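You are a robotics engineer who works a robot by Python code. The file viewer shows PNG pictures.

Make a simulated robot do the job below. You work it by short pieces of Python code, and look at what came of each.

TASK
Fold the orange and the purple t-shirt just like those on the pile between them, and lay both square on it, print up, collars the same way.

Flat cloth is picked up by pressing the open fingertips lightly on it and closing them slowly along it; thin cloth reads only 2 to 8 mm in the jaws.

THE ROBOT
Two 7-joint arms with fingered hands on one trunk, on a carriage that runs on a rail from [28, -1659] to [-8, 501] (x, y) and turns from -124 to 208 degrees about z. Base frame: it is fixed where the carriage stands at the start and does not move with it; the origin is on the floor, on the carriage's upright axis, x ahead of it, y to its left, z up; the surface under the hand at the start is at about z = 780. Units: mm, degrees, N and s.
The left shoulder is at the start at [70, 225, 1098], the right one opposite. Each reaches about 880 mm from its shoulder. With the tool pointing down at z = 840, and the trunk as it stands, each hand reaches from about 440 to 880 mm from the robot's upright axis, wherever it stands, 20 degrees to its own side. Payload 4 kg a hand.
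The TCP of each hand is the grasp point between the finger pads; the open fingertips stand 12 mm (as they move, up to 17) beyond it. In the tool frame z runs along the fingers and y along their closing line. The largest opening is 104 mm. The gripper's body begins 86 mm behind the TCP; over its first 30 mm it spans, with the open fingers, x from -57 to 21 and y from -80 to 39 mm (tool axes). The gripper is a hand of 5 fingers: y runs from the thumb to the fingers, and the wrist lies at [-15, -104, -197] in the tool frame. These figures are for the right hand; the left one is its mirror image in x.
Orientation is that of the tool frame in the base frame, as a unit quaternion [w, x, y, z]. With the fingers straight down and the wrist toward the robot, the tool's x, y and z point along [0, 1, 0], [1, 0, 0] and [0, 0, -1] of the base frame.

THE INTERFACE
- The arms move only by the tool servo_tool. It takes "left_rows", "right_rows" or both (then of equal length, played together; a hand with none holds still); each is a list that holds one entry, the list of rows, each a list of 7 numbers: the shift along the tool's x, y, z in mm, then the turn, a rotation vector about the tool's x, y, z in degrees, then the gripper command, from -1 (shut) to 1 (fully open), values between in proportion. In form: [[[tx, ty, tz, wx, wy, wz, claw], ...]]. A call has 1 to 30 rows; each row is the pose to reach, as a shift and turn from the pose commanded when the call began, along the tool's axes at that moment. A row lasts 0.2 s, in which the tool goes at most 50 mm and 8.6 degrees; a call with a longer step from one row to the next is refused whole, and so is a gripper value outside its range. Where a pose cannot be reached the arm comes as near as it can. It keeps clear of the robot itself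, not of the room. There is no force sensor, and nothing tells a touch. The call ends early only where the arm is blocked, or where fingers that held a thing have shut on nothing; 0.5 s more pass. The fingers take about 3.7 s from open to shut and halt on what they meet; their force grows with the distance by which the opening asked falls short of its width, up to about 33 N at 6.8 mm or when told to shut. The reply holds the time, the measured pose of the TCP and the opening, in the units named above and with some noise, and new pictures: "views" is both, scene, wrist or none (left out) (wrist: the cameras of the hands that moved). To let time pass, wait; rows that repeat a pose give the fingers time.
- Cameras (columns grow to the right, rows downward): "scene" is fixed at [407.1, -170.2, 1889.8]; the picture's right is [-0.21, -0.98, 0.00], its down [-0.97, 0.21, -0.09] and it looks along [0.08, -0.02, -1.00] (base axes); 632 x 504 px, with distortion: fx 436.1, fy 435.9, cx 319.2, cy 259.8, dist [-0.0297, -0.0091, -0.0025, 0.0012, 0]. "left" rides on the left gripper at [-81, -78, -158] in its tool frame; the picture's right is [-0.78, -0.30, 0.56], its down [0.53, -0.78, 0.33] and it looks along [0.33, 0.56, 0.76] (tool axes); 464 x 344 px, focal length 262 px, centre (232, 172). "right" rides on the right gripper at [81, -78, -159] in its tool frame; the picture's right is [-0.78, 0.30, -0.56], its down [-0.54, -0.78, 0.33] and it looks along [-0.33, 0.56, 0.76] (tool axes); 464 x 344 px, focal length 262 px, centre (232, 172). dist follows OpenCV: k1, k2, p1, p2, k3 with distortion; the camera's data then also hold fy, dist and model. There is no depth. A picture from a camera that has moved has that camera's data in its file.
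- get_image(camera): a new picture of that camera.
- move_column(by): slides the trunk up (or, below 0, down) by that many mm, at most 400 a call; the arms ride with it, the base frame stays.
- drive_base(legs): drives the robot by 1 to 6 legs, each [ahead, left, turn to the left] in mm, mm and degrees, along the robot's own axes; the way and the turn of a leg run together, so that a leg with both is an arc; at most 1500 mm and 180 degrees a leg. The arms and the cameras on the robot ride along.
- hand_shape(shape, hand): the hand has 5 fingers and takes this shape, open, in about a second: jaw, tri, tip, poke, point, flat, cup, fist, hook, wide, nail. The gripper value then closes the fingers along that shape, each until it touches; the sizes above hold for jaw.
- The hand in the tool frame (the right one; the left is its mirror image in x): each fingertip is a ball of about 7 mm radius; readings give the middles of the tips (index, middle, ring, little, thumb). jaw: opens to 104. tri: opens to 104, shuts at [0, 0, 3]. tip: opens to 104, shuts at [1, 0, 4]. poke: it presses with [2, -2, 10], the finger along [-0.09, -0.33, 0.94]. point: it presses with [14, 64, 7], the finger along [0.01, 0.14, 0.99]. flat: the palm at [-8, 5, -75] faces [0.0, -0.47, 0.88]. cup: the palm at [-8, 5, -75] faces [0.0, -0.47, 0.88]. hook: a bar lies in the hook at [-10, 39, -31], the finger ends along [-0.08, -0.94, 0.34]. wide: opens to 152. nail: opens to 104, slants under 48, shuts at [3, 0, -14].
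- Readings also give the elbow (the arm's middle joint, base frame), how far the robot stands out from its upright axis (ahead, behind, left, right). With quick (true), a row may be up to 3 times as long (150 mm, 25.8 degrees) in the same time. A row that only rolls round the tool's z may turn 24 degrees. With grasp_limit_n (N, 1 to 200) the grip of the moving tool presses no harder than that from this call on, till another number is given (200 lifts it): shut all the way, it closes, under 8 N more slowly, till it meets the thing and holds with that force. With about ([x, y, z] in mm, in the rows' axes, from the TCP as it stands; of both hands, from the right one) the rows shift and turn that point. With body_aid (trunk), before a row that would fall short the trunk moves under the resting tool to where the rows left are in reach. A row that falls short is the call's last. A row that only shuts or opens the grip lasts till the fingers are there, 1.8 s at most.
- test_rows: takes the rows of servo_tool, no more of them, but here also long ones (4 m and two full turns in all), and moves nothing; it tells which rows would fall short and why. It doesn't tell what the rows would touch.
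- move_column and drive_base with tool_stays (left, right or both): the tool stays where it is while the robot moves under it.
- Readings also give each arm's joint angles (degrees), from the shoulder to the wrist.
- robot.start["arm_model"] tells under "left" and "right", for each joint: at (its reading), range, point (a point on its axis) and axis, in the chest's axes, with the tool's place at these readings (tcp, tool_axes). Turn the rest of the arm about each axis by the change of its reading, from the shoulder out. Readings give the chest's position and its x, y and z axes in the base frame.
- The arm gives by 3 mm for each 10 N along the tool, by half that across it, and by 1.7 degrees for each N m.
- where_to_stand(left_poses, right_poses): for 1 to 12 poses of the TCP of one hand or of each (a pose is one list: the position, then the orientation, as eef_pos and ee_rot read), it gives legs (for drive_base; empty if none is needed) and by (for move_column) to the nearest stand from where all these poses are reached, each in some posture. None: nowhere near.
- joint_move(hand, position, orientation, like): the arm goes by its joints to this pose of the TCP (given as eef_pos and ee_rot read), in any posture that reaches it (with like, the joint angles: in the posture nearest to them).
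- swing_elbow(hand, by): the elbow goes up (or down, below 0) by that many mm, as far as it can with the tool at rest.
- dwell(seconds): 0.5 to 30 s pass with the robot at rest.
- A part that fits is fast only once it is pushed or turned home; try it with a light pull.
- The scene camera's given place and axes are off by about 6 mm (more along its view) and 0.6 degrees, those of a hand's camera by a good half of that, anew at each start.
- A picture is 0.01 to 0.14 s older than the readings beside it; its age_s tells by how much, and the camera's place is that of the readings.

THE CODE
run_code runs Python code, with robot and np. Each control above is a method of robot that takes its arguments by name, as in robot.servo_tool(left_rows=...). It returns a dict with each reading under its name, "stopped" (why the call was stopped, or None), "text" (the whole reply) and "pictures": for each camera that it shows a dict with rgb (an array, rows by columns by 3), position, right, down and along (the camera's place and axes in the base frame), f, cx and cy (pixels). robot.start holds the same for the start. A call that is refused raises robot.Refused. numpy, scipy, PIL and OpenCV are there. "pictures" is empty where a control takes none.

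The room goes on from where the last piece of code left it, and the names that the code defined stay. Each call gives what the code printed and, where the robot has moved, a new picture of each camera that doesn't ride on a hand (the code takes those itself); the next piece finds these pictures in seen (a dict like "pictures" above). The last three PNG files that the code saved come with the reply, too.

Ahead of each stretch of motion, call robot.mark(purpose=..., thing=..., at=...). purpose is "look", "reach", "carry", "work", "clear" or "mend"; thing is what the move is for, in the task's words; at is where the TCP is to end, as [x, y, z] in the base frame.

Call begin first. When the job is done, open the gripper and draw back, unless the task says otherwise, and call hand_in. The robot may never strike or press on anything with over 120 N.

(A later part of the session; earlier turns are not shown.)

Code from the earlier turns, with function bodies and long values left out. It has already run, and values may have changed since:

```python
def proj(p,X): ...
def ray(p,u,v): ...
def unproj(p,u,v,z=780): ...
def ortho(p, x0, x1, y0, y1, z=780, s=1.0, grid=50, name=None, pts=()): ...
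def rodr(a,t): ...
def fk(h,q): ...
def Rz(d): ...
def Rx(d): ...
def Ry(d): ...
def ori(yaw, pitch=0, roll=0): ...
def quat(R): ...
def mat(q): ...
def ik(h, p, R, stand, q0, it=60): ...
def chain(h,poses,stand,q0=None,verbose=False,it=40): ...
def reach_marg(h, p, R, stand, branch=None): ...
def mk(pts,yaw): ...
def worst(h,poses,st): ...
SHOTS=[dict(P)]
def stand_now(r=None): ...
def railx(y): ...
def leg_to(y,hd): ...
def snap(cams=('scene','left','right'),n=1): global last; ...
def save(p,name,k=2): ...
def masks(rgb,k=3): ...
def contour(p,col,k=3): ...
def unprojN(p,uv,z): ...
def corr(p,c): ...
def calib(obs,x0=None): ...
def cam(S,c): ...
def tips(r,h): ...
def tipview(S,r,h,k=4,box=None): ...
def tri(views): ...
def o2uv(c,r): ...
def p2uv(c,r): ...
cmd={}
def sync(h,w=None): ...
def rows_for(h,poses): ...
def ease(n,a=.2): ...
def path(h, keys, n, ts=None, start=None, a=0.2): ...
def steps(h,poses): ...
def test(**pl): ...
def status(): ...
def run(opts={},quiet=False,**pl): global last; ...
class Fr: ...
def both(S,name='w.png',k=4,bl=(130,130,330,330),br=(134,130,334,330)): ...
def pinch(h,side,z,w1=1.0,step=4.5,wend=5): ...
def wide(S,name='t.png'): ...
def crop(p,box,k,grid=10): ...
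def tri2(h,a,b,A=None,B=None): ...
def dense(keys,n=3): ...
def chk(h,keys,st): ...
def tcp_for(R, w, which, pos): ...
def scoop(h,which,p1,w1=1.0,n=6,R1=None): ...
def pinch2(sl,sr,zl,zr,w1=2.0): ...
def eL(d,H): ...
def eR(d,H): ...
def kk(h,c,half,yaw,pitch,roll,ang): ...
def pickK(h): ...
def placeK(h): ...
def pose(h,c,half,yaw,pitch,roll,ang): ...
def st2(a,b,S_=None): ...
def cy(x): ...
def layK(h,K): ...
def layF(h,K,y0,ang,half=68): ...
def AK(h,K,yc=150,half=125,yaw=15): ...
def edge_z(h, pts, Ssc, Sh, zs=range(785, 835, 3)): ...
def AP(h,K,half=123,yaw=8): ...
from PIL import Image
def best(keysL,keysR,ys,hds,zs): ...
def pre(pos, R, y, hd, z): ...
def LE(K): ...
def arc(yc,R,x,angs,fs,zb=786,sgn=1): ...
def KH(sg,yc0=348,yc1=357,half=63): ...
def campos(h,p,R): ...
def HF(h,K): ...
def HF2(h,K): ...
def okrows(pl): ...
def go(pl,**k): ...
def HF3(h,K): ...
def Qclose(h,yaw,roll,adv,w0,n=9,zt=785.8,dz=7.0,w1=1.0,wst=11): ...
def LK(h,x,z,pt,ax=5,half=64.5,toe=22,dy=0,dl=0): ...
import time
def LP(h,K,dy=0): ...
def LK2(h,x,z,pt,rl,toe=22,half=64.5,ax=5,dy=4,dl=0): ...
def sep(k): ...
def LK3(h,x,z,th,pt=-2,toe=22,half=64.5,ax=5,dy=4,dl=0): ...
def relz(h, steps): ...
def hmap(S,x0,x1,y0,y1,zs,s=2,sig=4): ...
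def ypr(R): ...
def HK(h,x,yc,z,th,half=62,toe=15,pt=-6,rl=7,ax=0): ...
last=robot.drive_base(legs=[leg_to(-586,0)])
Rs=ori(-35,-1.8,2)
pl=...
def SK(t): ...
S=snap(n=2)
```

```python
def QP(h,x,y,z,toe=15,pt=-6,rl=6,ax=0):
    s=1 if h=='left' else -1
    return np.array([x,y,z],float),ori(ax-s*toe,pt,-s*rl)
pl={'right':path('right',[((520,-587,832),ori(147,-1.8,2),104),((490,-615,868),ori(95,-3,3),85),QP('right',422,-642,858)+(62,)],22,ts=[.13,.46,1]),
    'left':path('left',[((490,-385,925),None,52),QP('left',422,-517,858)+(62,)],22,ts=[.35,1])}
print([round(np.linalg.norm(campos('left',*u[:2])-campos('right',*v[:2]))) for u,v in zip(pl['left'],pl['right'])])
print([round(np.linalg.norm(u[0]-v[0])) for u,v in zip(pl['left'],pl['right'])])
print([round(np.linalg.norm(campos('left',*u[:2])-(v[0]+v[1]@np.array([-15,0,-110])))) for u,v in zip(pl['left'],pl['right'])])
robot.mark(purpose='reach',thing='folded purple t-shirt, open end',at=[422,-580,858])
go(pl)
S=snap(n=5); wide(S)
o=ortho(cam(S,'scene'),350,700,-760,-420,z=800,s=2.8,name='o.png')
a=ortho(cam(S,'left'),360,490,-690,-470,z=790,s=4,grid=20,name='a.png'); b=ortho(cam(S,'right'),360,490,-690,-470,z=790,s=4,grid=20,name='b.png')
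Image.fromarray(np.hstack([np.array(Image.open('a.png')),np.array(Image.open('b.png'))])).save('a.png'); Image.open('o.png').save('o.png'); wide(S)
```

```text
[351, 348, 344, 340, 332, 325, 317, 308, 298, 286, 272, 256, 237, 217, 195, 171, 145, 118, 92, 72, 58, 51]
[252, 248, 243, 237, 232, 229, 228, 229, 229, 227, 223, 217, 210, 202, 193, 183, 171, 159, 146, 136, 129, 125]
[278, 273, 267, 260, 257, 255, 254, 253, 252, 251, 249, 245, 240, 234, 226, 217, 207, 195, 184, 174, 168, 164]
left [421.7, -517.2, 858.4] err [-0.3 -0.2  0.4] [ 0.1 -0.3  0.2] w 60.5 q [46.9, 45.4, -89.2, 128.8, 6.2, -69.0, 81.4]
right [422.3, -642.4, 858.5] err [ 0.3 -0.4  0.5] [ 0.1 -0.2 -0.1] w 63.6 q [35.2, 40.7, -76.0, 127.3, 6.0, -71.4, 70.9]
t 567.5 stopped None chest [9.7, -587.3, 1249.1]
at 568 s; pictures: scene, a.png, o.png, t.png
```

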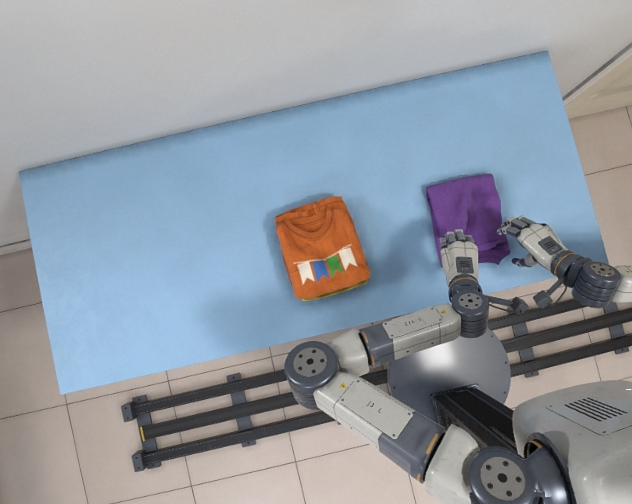

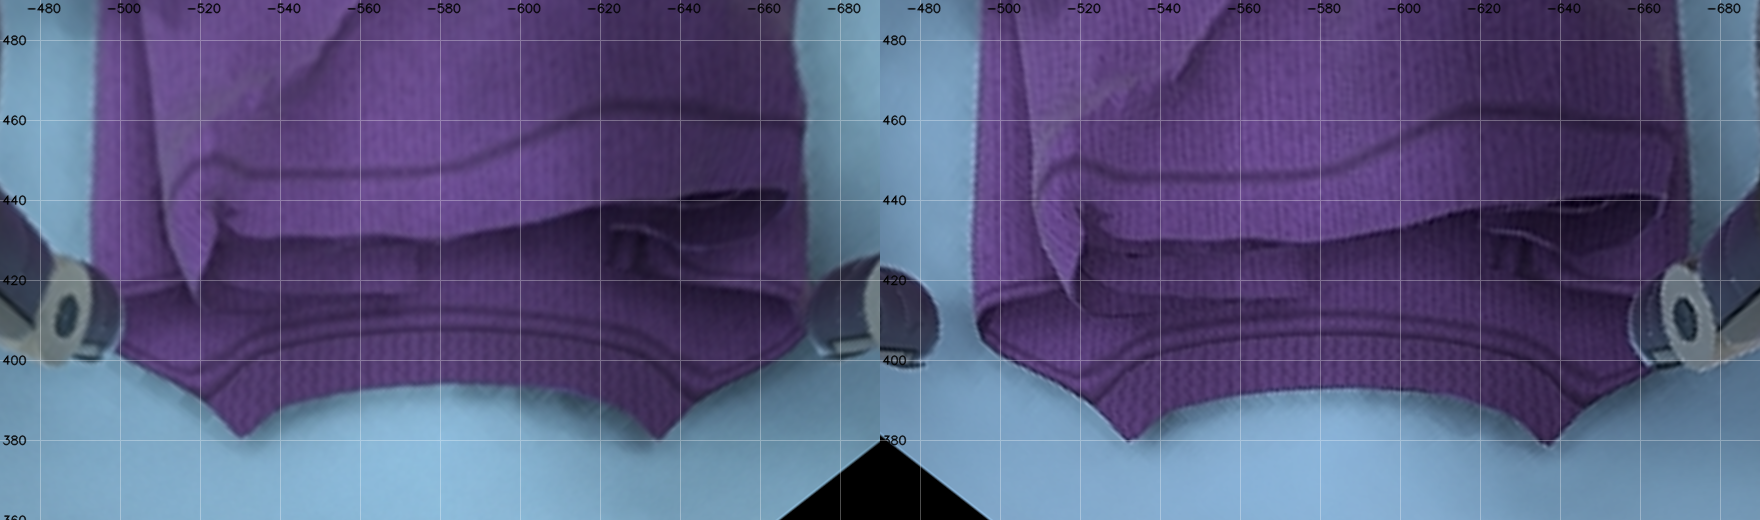

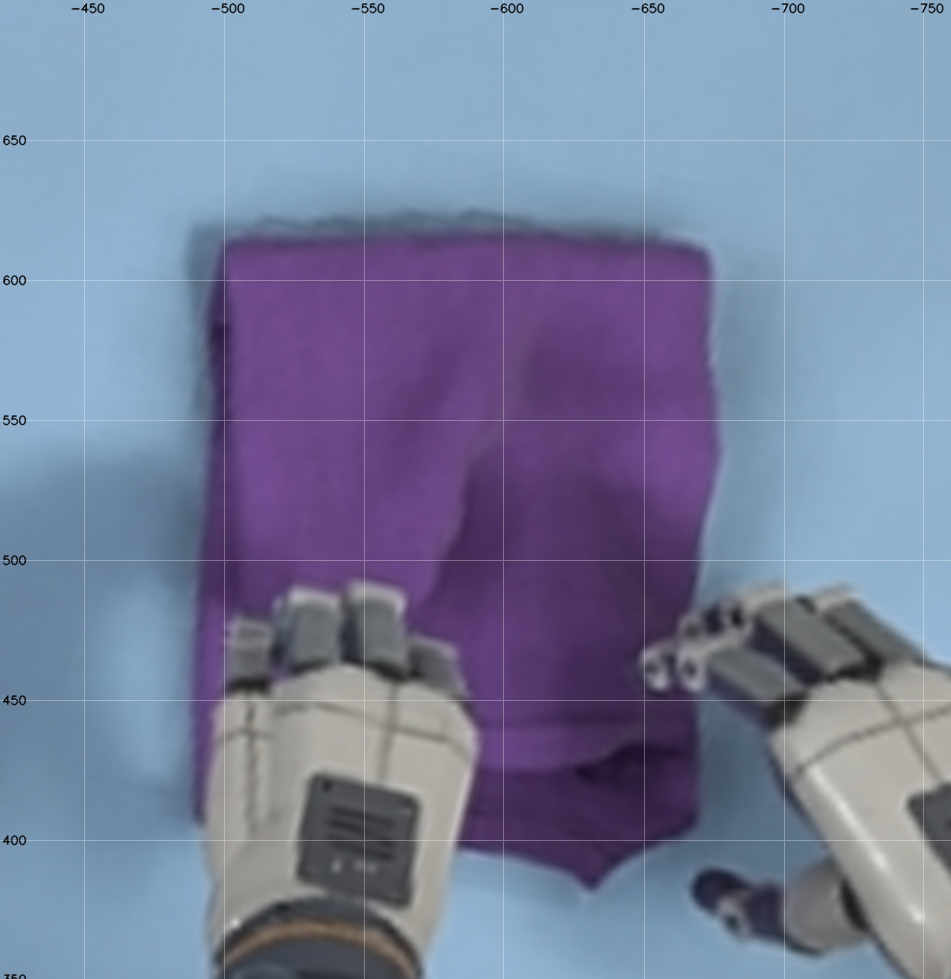

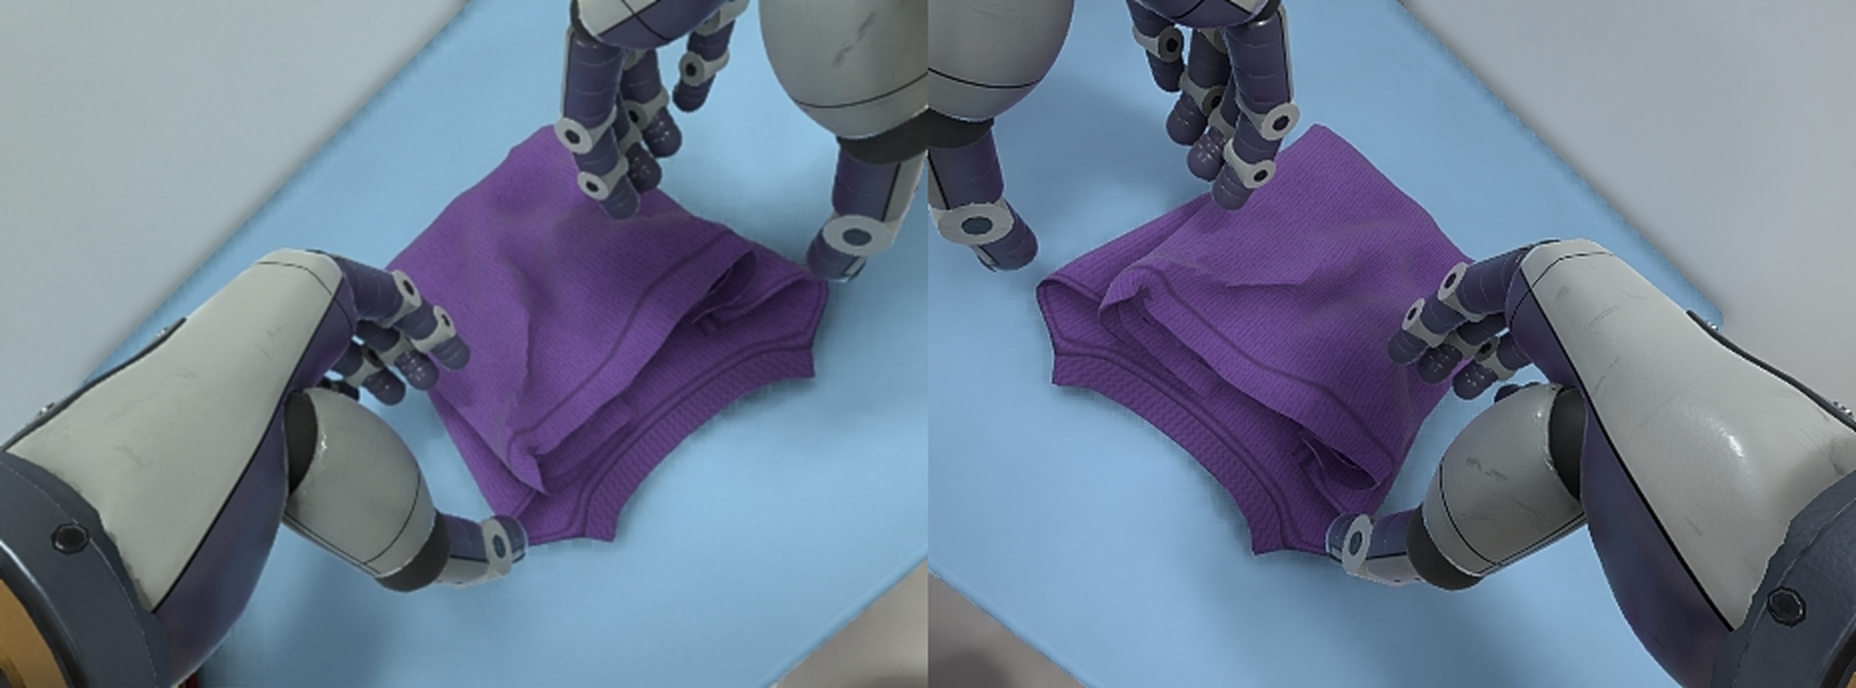

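```python
pl={}; W0={'left':64,'right':69}
for h,s,ty in [('left',1,-515.5),('right',-1,-650)]:
    w=W0[h]; pit=-np.degrees(np.arctan(12.5/(w+14)))
    R=ori(-s*10,pit,-s*9.5); p=tcp_for(R,w,'thumb',[386,ty,785.8]); print(p,pit)
    pl[h]=path(h,[(p+[0,0,34],R,w),(p,R,w)],7,ts=[.45,1])
print([round(np.linalg.norm(campos('left',*u[:2])-campos('right',*v[:2]))) for u,v in zip(pl['left'],pl['right'])])
robot.mark(purpose='reach',thing='folded purple t-shirt, open end',at=[425,-583,795])
if go(pl):
    print(tips(last,'left').round(0)); print(tips(last,'right').round(0))
    S=snap(('left','right'),n=2); wide(S)
```

```text
[ 423.51099142 -521.56114055  795.18499322] -9.104600865402178
[ 426.03101372 -643.49451153  795.19875314] -8.564518642575583
[51, 51, 52, 52, 52, 52, 52]
left [422.5, -522.3, 798.1] err [-1.  -0.7  2.9] [ 0.1 -0.2 -0.1] w 61.4 q [38.6, 43.3, -90.4, 120.0, -7.6, -62.3, 90.9]
right [425.7, -643.1, 798.6] err [-0.3  0.4  3.4] [ 0.3 -0.   0.2] w 70.2 q [27.9, 40.0, -76.9, 118.8, -5.7, -61.6, 79.3]
t 569.3 stopped None chest [8.4, -587.2, 1248.7]
[[ 459. -535.  802.]
 [ 463. -519.  799.]
 [ 466. -502.  800.]
 [ 469. -487.  809.]
 [ 386. -515.  789.]]
[[ 465. -629.  802.]
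 [ 470. -646.  799.]
 [ 472. -662.  800.]
 [ 476. -680.  810.]
 [ 386. -650.  789.]]
at 569 s; pictures: scene, t.png
```

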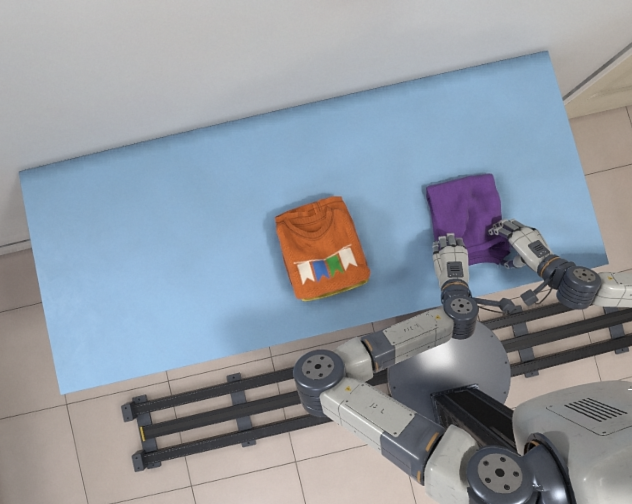

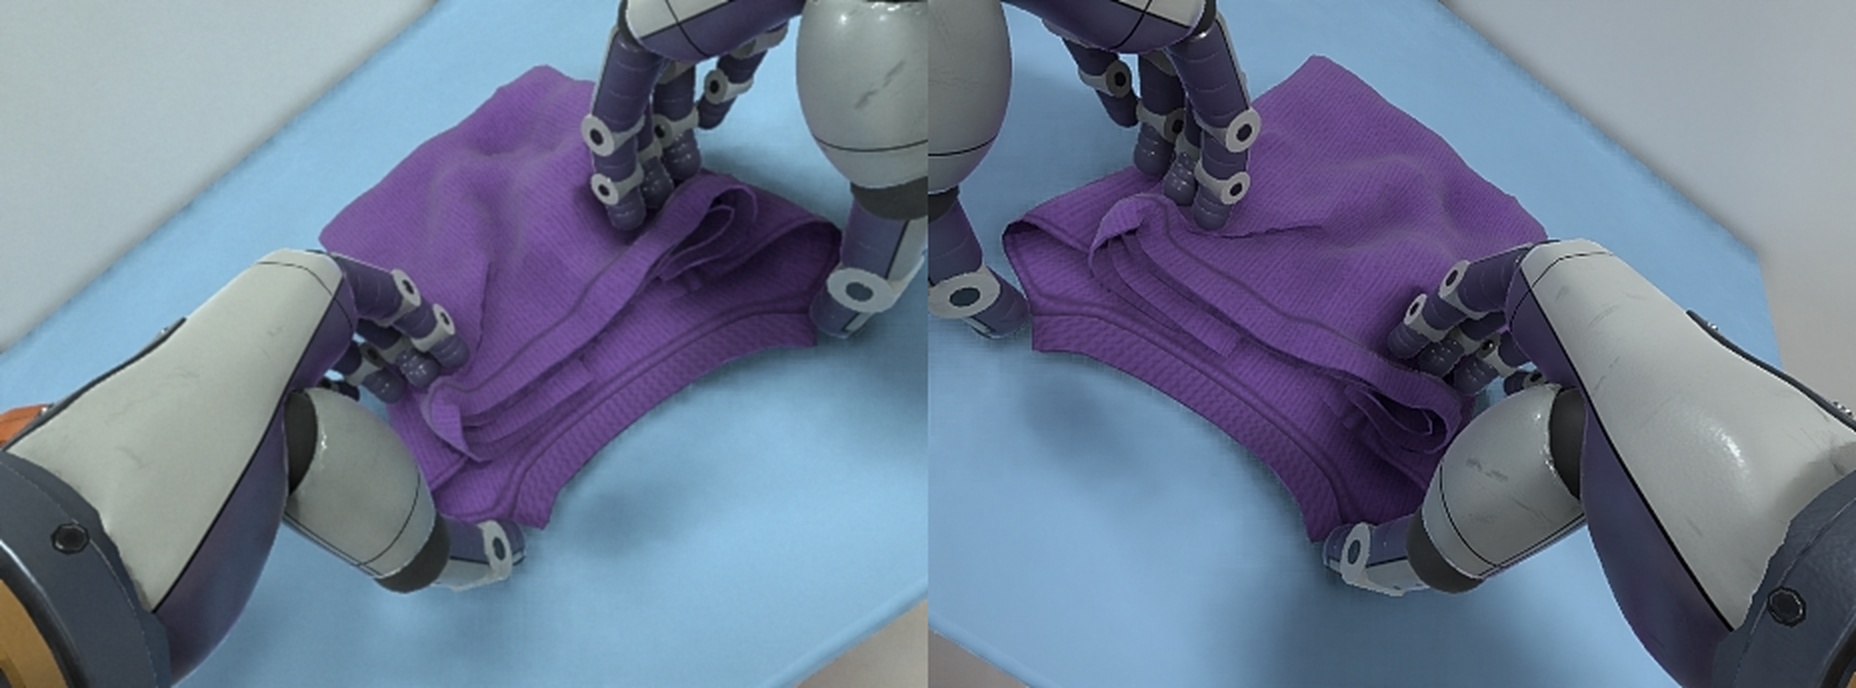

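```python
robot.mark(purpose='work',thing='folded purple t-shirt, pick it up by the open end',at=[448,-583,845])
pl={}
for h,s,ty in [('left',1,-515.5),('right',-1,-650)]:
    w=W0[h]; R=ori(-s*10,-np.degrees(np.arctan(15.2/(w+14))),-s*9.5); p=tcp_for(R,w,'thumb',[386,ty,785.3])
    old=cmd[h]; cmd[h]=(p,R,w); b=Qclose(h,-s*10,-s*9.5,adv=32,w0=w,n=13,zt=785.3,dz=13.7,wst=15); cmd[h]=old
    pl[h]=[(p,R,w)]+b+path(h,[(b[-1][0]+[18,0,50],ori(-s*10,-13,-s*10),None)],5,start=b[-1])
print([round(np.linalg.norm(campos('left',*u[:2])-campos('right',*v[:2]))) for u,v in zip(pl['left'],pl['right'])])
print(pl['left'][-1][0],pl['right'][-1][0])
go(pl)
S=snap(n=3); wide(S)
a=crop(S['left'],(180,30,400,260),4); b=crop(S['right'],(70,30,290,260),4)
Image.fromarray(np.hstack([a,b])).save('a.png')
o=ortho(cam(S,'scene'),350,700,-760,-420,z=800,s=2.8,name='o.png')
```

```text
[54, 54, 55, 55, 56, 57, 57, 59, 60, 62, 64, 64, 64, 64, 64, 63, 62, 60, 58, 57]
[ 447.15074683 -522.55558159  844.43652378] [ 447.15074683 -642.94441841  844.43652378]
left [446.9, -522.8, 845.1] err [-0.3 -0.2  0.7] [-0.1 -0.1 -0.1] w 12.3 q [42.2, 44.9, -88.0, 124.1, -5.6, -63.8, 89.5]
right [447.4, -643.2, 844.4] err [ 0.2 -0.3 -0. ] [ 0.2 -0.1 -0.1] w 13.4 q [29.7, 41.0, -73.8, 123.1, -5.4, -63.6, 77.9]
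t 574.1 stopped None chest [9.6, -587.3, 1248.8]
at 574 s; pictures: scene, t.png, a.png, o.png
```

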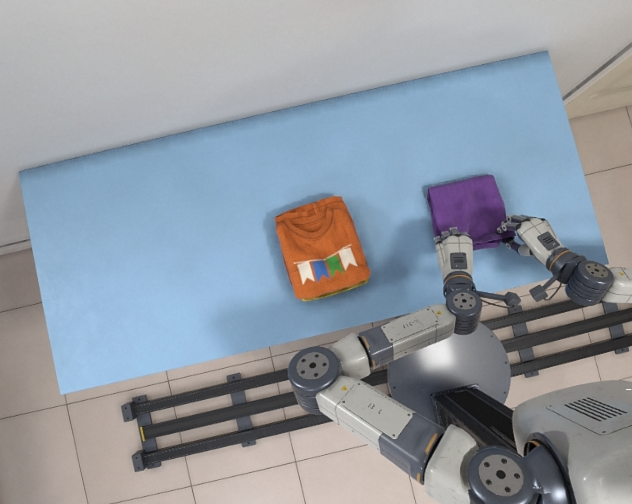

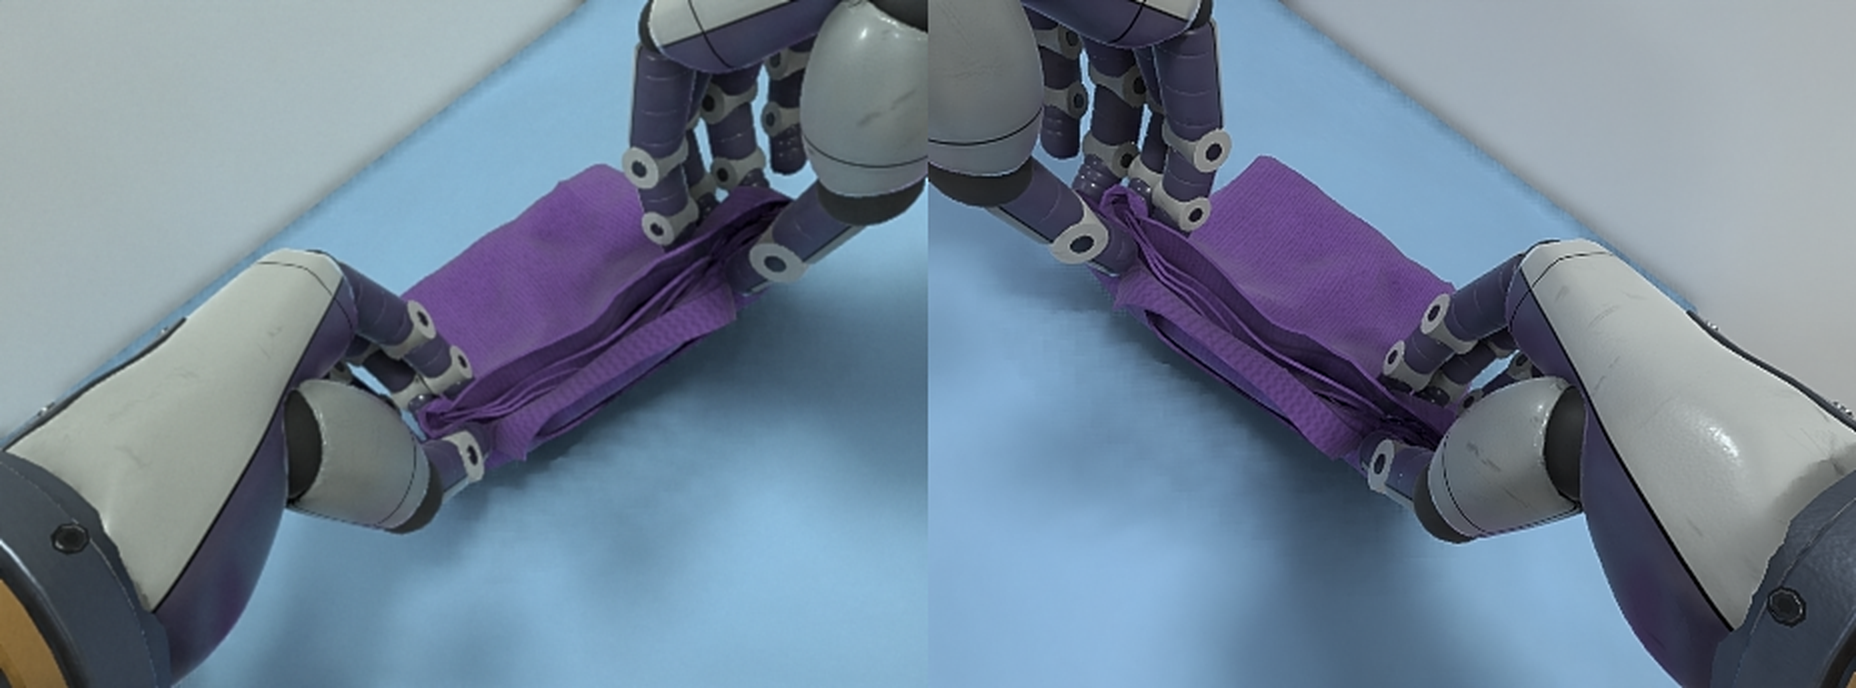

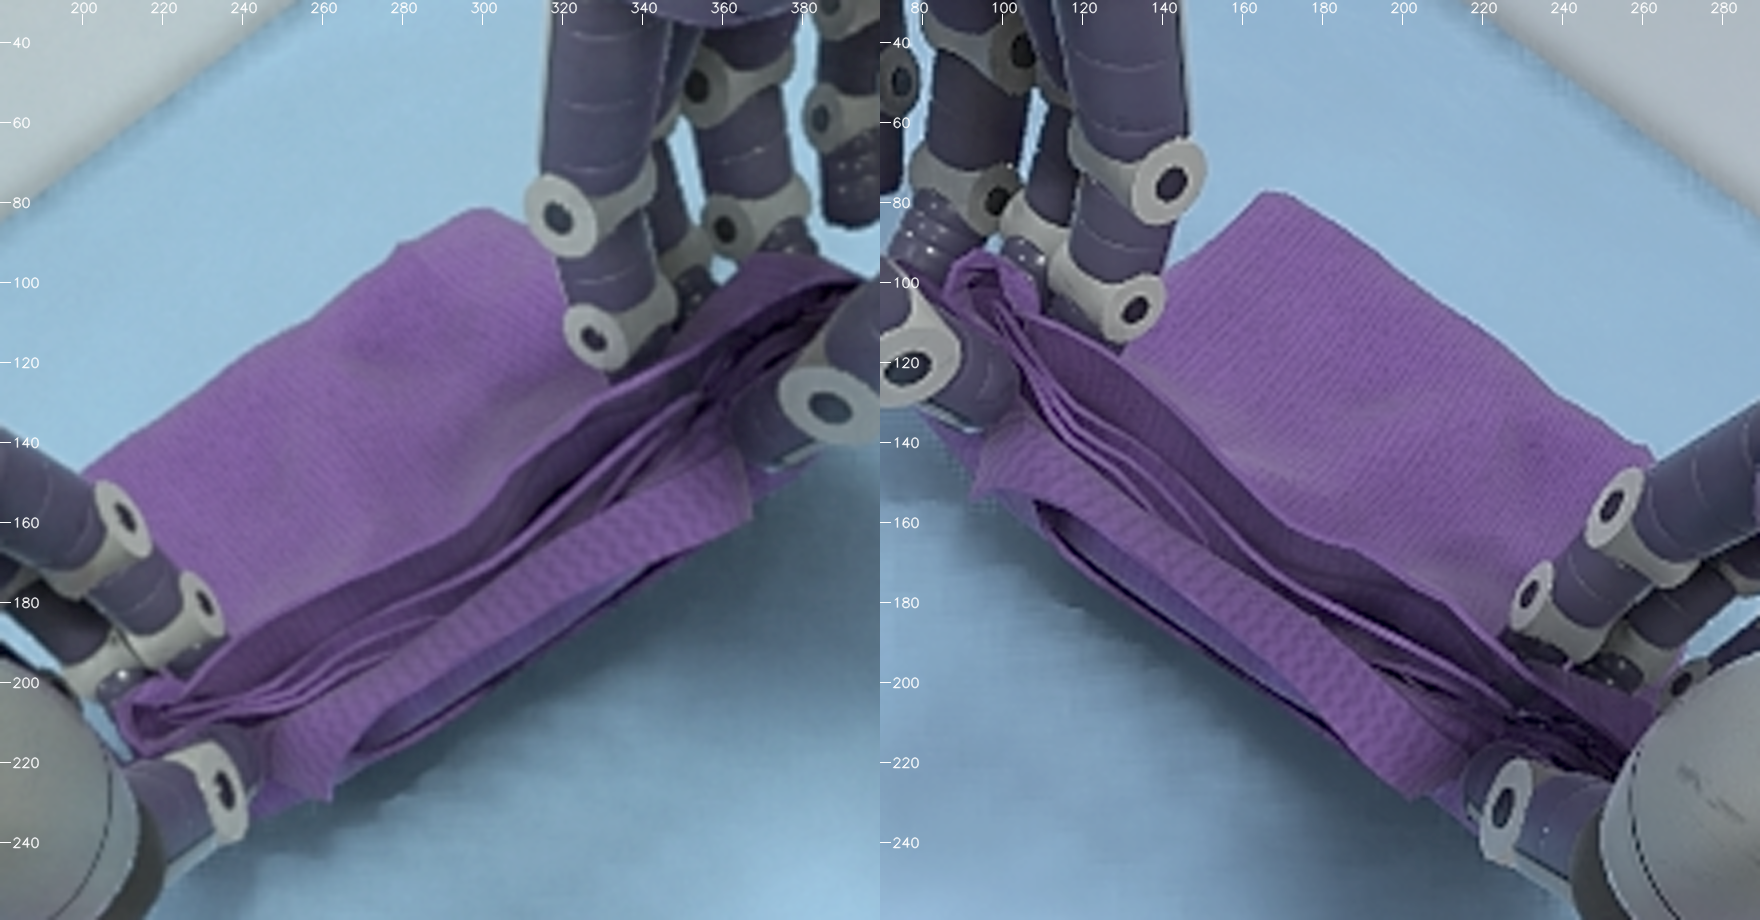

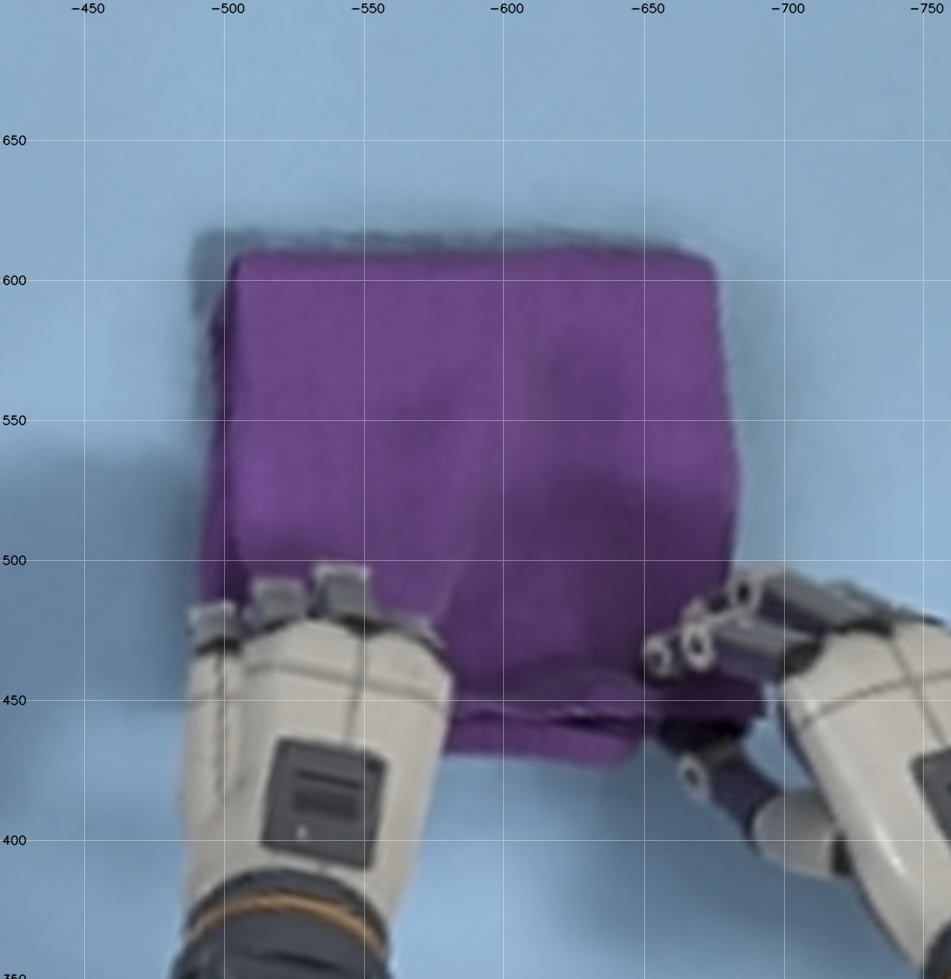

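```python
robot.mark(purpose='carry',thing='folded purple t-shirt',at=[478,-583,1078])
go({h:path(h,[(cmd[h][0]+[31,0,68],ori(-s*10,-8,-s*10),None)],7) for h,s in [('left',1),('right',-1)]},quiet=True)
last=robot.move_column(by=166); sync('left',1); sync('right',1); status()
S=snap(n=3); wide(S)
Image.fromarray(crop(S['scene'],(400,140,632,330),5)).save('s.png')
```

```text
left [478.4, -522.9, 1078.2] err [0. 0. 0.] [0. 0. 0.] w 11.9 q [54.3, 44.7, -83.7, 126.5, 16.6, -68.6, 82.3]
right [479.0, -642.6, 1077.7] err [0. 0. 0.] [0. 0. 0.] w 13.4 q [42.0, 40.1, -70.0, 125.4, 15.3, -71.8, 71.6]
t 579.2 stopped None chest [10.3, -587.2, 1414.8]
at 580 s; pictures: scene, t.png, s.png
```

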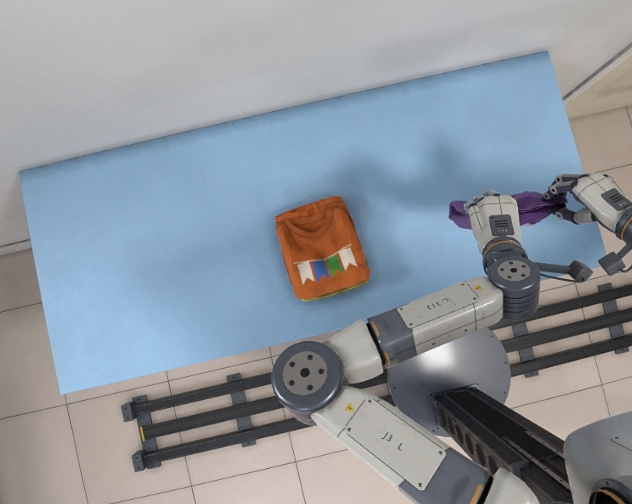

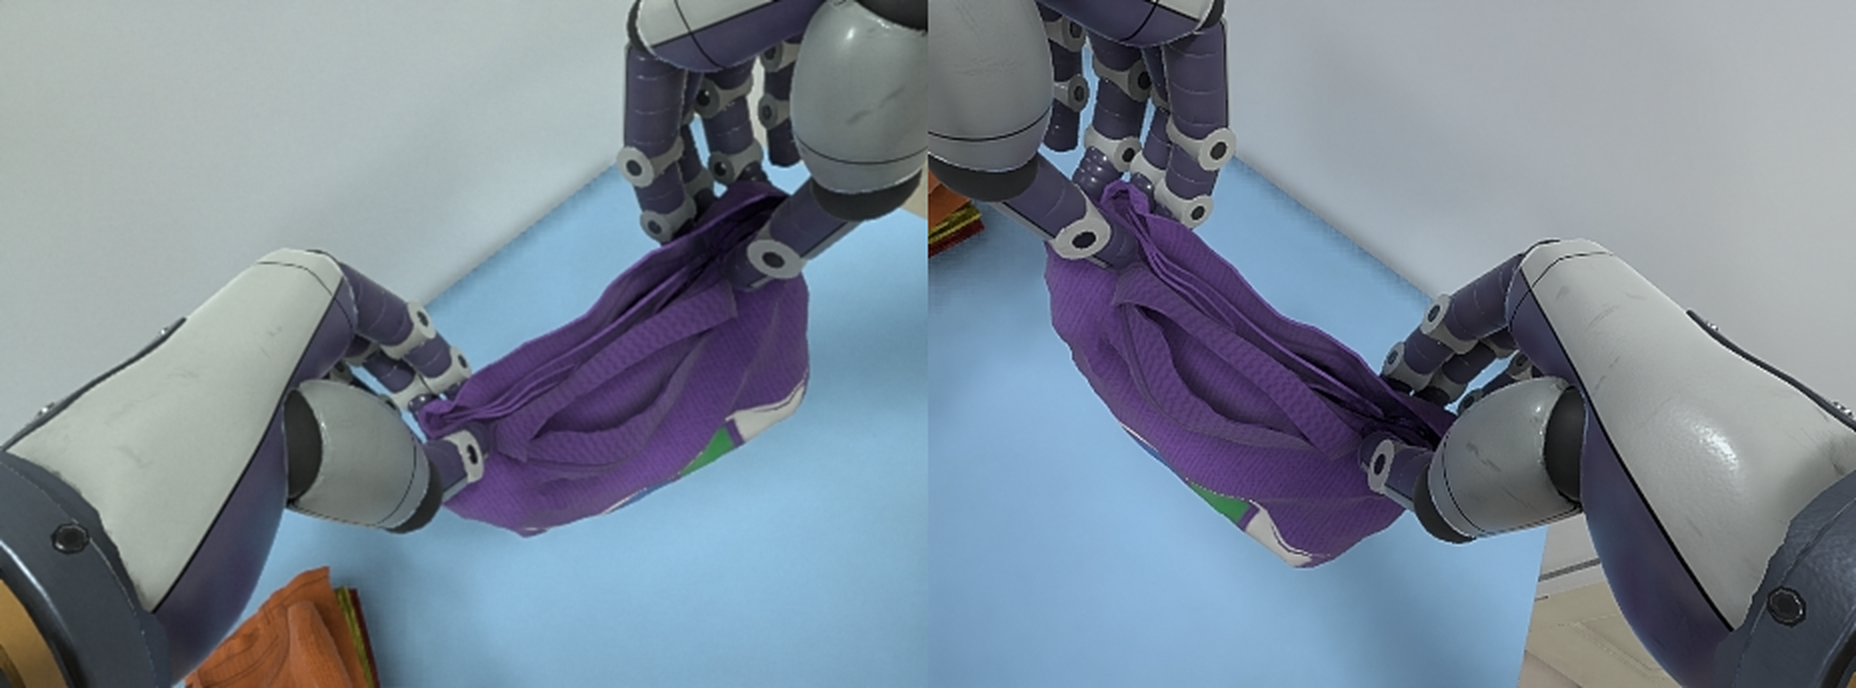

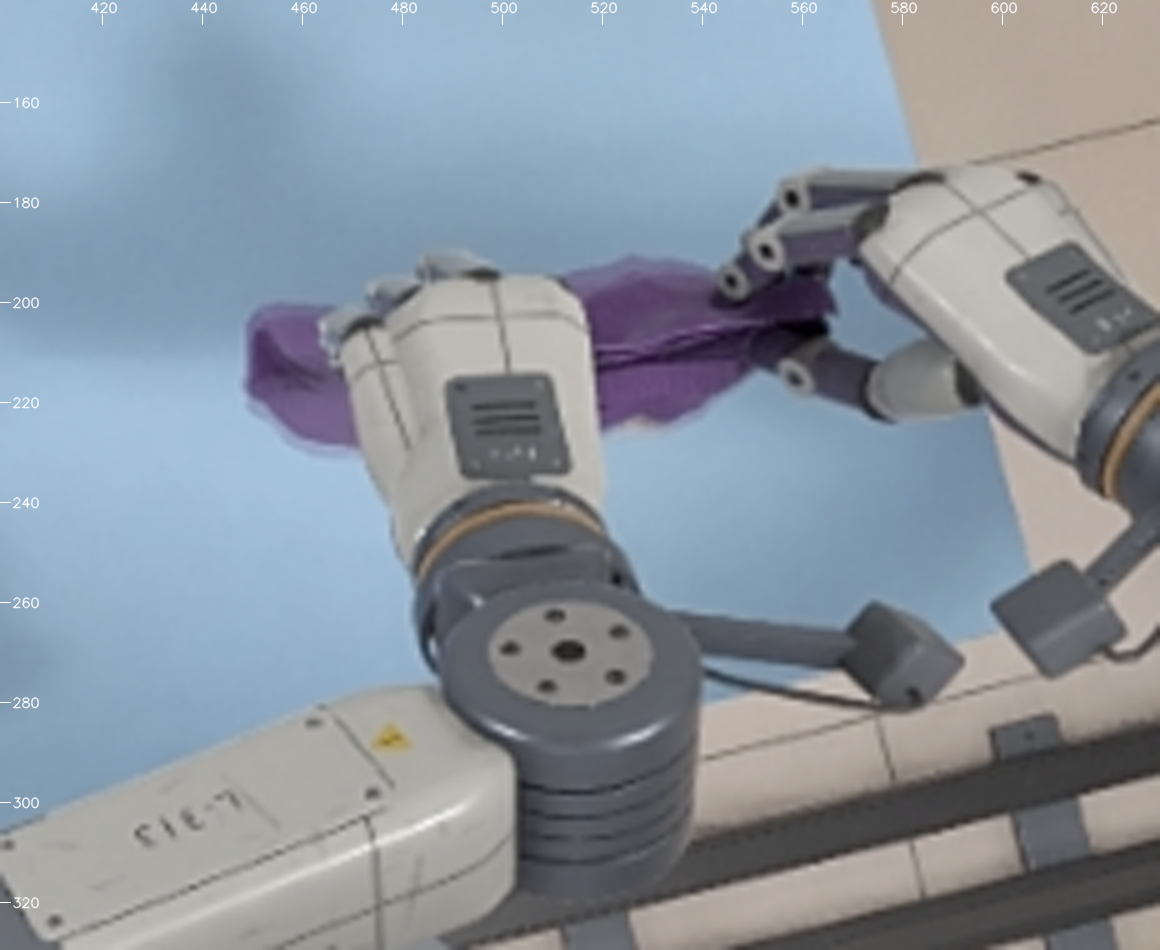

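```python
C=cam(S,'scene')
for z in [880,890,900,910,920]: print(z,unproj(C,449,210,z).round(0))
# height of the orange on the pile, from the pair of hand pictures taken after its release
for i in range(len(SHOTS)-1,0,-1):
    s_=SHOTS[i]
    if 'left' in s_ and 'right' in s_ and abs(s_['left']['position'][1]+180)<60 and abs(s_['left']['position'][0]-340)<60 and s_['left']['position'][2]>1050: print(i,s_['left']['position']); So=s_; break
for n,a,b in [('white L tip',(541/2,444/2),((1096-928)/2,252/2)),('blue tip L',(600/2,405/2),((1141-928)/2,311/2)),('green tip R',(702/2,315/2),((1262-928)/2,398/2)),('white R tip',(747/2,260/2),((1321-928)/2,433/2)),('string mid',(600/2,326/2),((1252-928)/2,315/2)),('string R',(675/2,217/2),((1369-928)/2,372/2)),('string L',(482/2,378/2),((1172-928)/2,195/2))]:
    print(n,st2(a,b,So))
```

```text
880 [ 532. -516.  880.]
890 [ 531. -513.  890.]
900 [ 530. -509.  900.]
910 [ 529. -506.  910.]
920 [ 527. -502.  920.]
133 [ 318.  -178.3 1083.2]
white L tip (array([ 436.5, -146.7,  858.2]), np.float64(1.1))
blue tip L (array([ 433.5, -180.9,  857.6]), np.float64(3.0))
green tip R (array([ 449.3, -247.1,  846.5]), np.float64(0.4))
white R tip (array([ 457.6, -280.5,  849.1]), np.float64(0.7))
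string mid (array([ 488.1, -207.5,  834.8]), np.float64(0.7))
string R (array([ 509.9, -277.2,  845.7]), np.float64(0.1))
string L (array([ 487.5, -138.4,  862.4]), np.float64(1.1))
at 580 s; pictures: none, as the robot has not moved
```

```python
ims=[]
for i in range(4):
    S=snap(('scene',),n=1); ims.append(crop(S['scene'],(435,175,575,245),6)); time.sleep(.25)
Image.fromarray(np.vstack([np.hstack(ims[:2]),np.hstack(ims[2:])])).save('s.png')
```

```text
at 580 s; pictures: s.png
```

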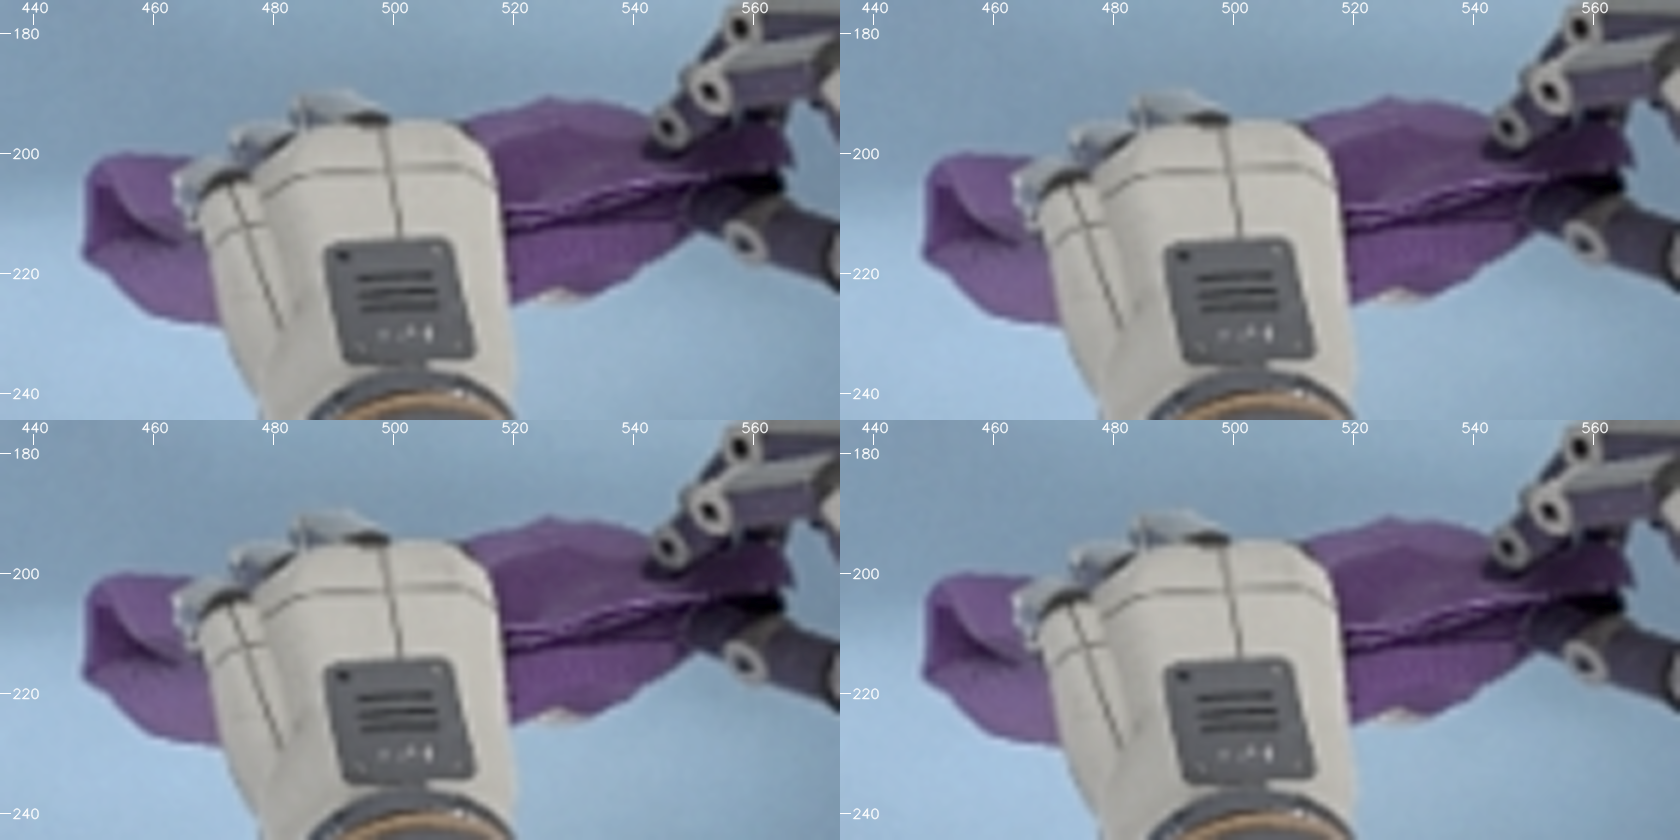

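```python
robot.mark(purpose='carry',thing='folded purple t-shirt to the pile',at=[471,-207,1078])
last=robot.drive_base(legs=[leg_to(-252,4.6)])
sync('left',1); sync('right',1); status(); print(stand_now())
def LK4(h,x,z,th,dy=0,ax=5,half=60,dl=0):
    s=1 if h=='left' else -1
    c=np.array([x,cy(x)+dy,z]); p=c+Rz(ax)@np.array([s*dl,s*half,0])
    return p,Rz(ax)@Ry(th)@ori(-s*10,-8,-s*10),None
pl={h:path(h,[LK4(h,412,1066,24)],9) for h in ['left','right']}
go(pl)
S=snap(n=2); wide(S)
ortho(cam(S,'scene'),300,700,-420,0,z=870,s=2.2,name='o.png')
```

```text
left [463.6, -131.8, 1078.9] err [0. 0. 0.] [0. 0. 0.] w 11.9 q [54.3, 44.7, -83.7, 126.6, 16.7, -68.6, 82.3]
right [475.4, -251.1, 1078.4] err [0. 0. 0.] [0. 0. 0.] w 13.4 q [42.0, 40.1, -70.0, 125.5, 15.3, -71.9, 71.6]
t 582.6 stopped None chest [3.8, -241.8, 1414.8]
(3.8, -241.8, np.float64(5.313218933435903), 1414.8)
left [406.9, -153.7, 1066.2] err [ 0.1 -1.   0.2] [-0.1 -0.   0.1] w 10.3 q [56.9, 41.4, -80.9, 123.6, 45.6, -73.8, 77.6]
right [417.8, -273.6, 1065.8] err [ 0.6 -1.4 -0.2] [0.  0.2 0.1] w 13.2 q [43.9, 41.5, -66.0, 124.5, 43.4, -79.8, 69.0]
t 585.6 stopped None chest [4.2, -243.2, 1414.8]
at 586 s; pictures: scene, t.png, o.png
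```

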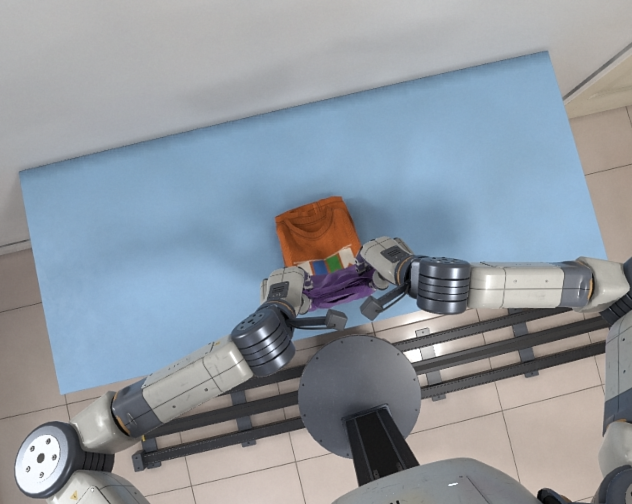

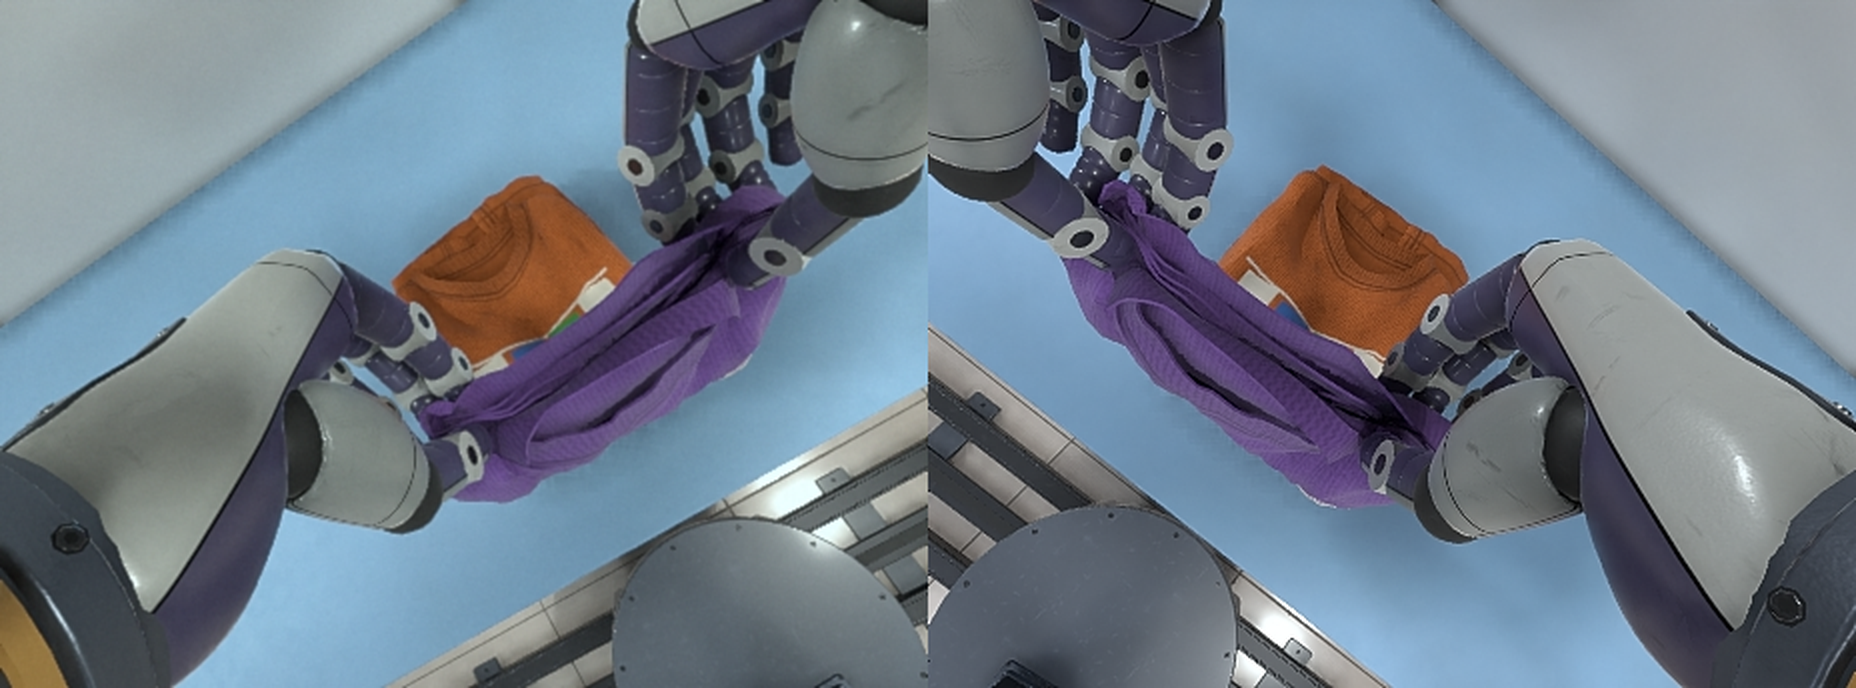

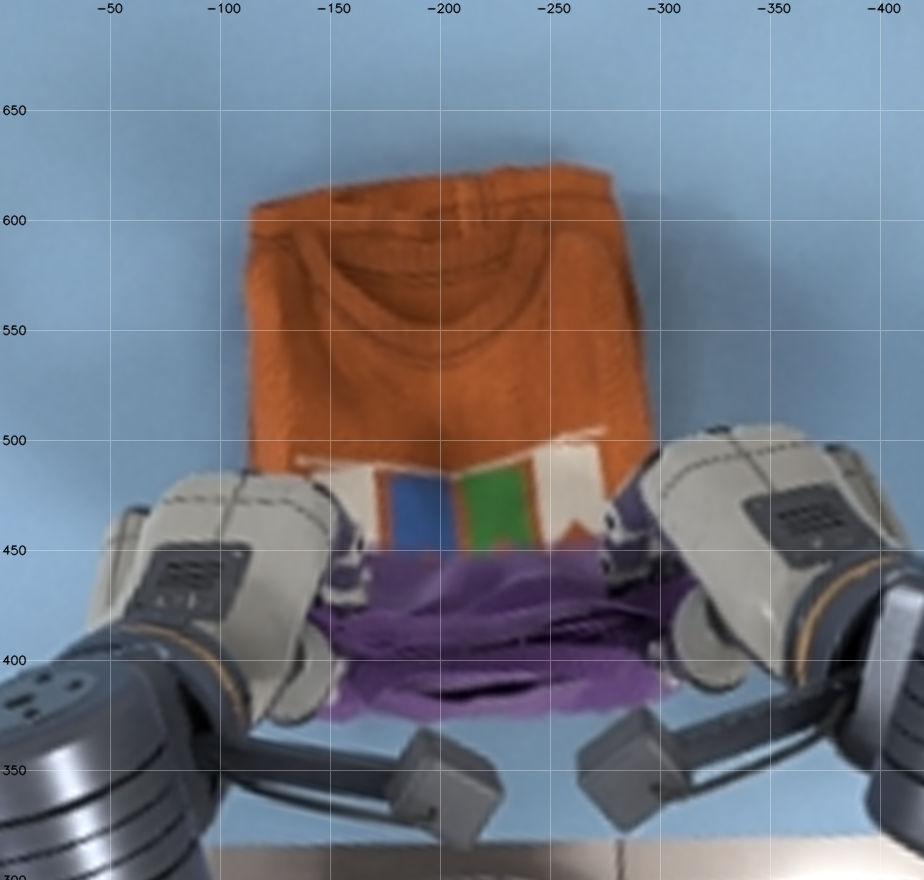

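```python
K=[(388,1044,26),(392,1020,26),(436,1010,26),(478,988,26)]
pl={h:path(h,[LK4(h,*k,dy=1) for k in K],17,ts=[.28,.47,.74,1]) for h in ['left','right']}
robot.mark(purpose='carry',thing='folded purple t-shirt onto the pile',at=[478,-206,988])
go(pl)
S=snap(n=2); wide(S)
ortho(cam(S,'scene'),300,700,-420,0,z=860,s=2.2,name='o.png')
```

```text
left [473.2, -146.8, 988.3] err [ 0.4 -0.9  0.3] [-0.   0.1  0.1] w 10.3 q [55.2, 35.8, -83.7, 102.3, 48.1, -61.5, 66.9]
right [483.2, -266.8, 987.9] err [-0.  -1.3 -0.1] [-0.1 -0.1  0.1] w 13.2 q [43.0, 35.7, -68.1, 103.4, 44.2, -68.2, 58.4]
t 590.2 stopped None chest [4.1, -243.4, 1414.6]
at 590 s; pictures: scene, t.png, o.png
```

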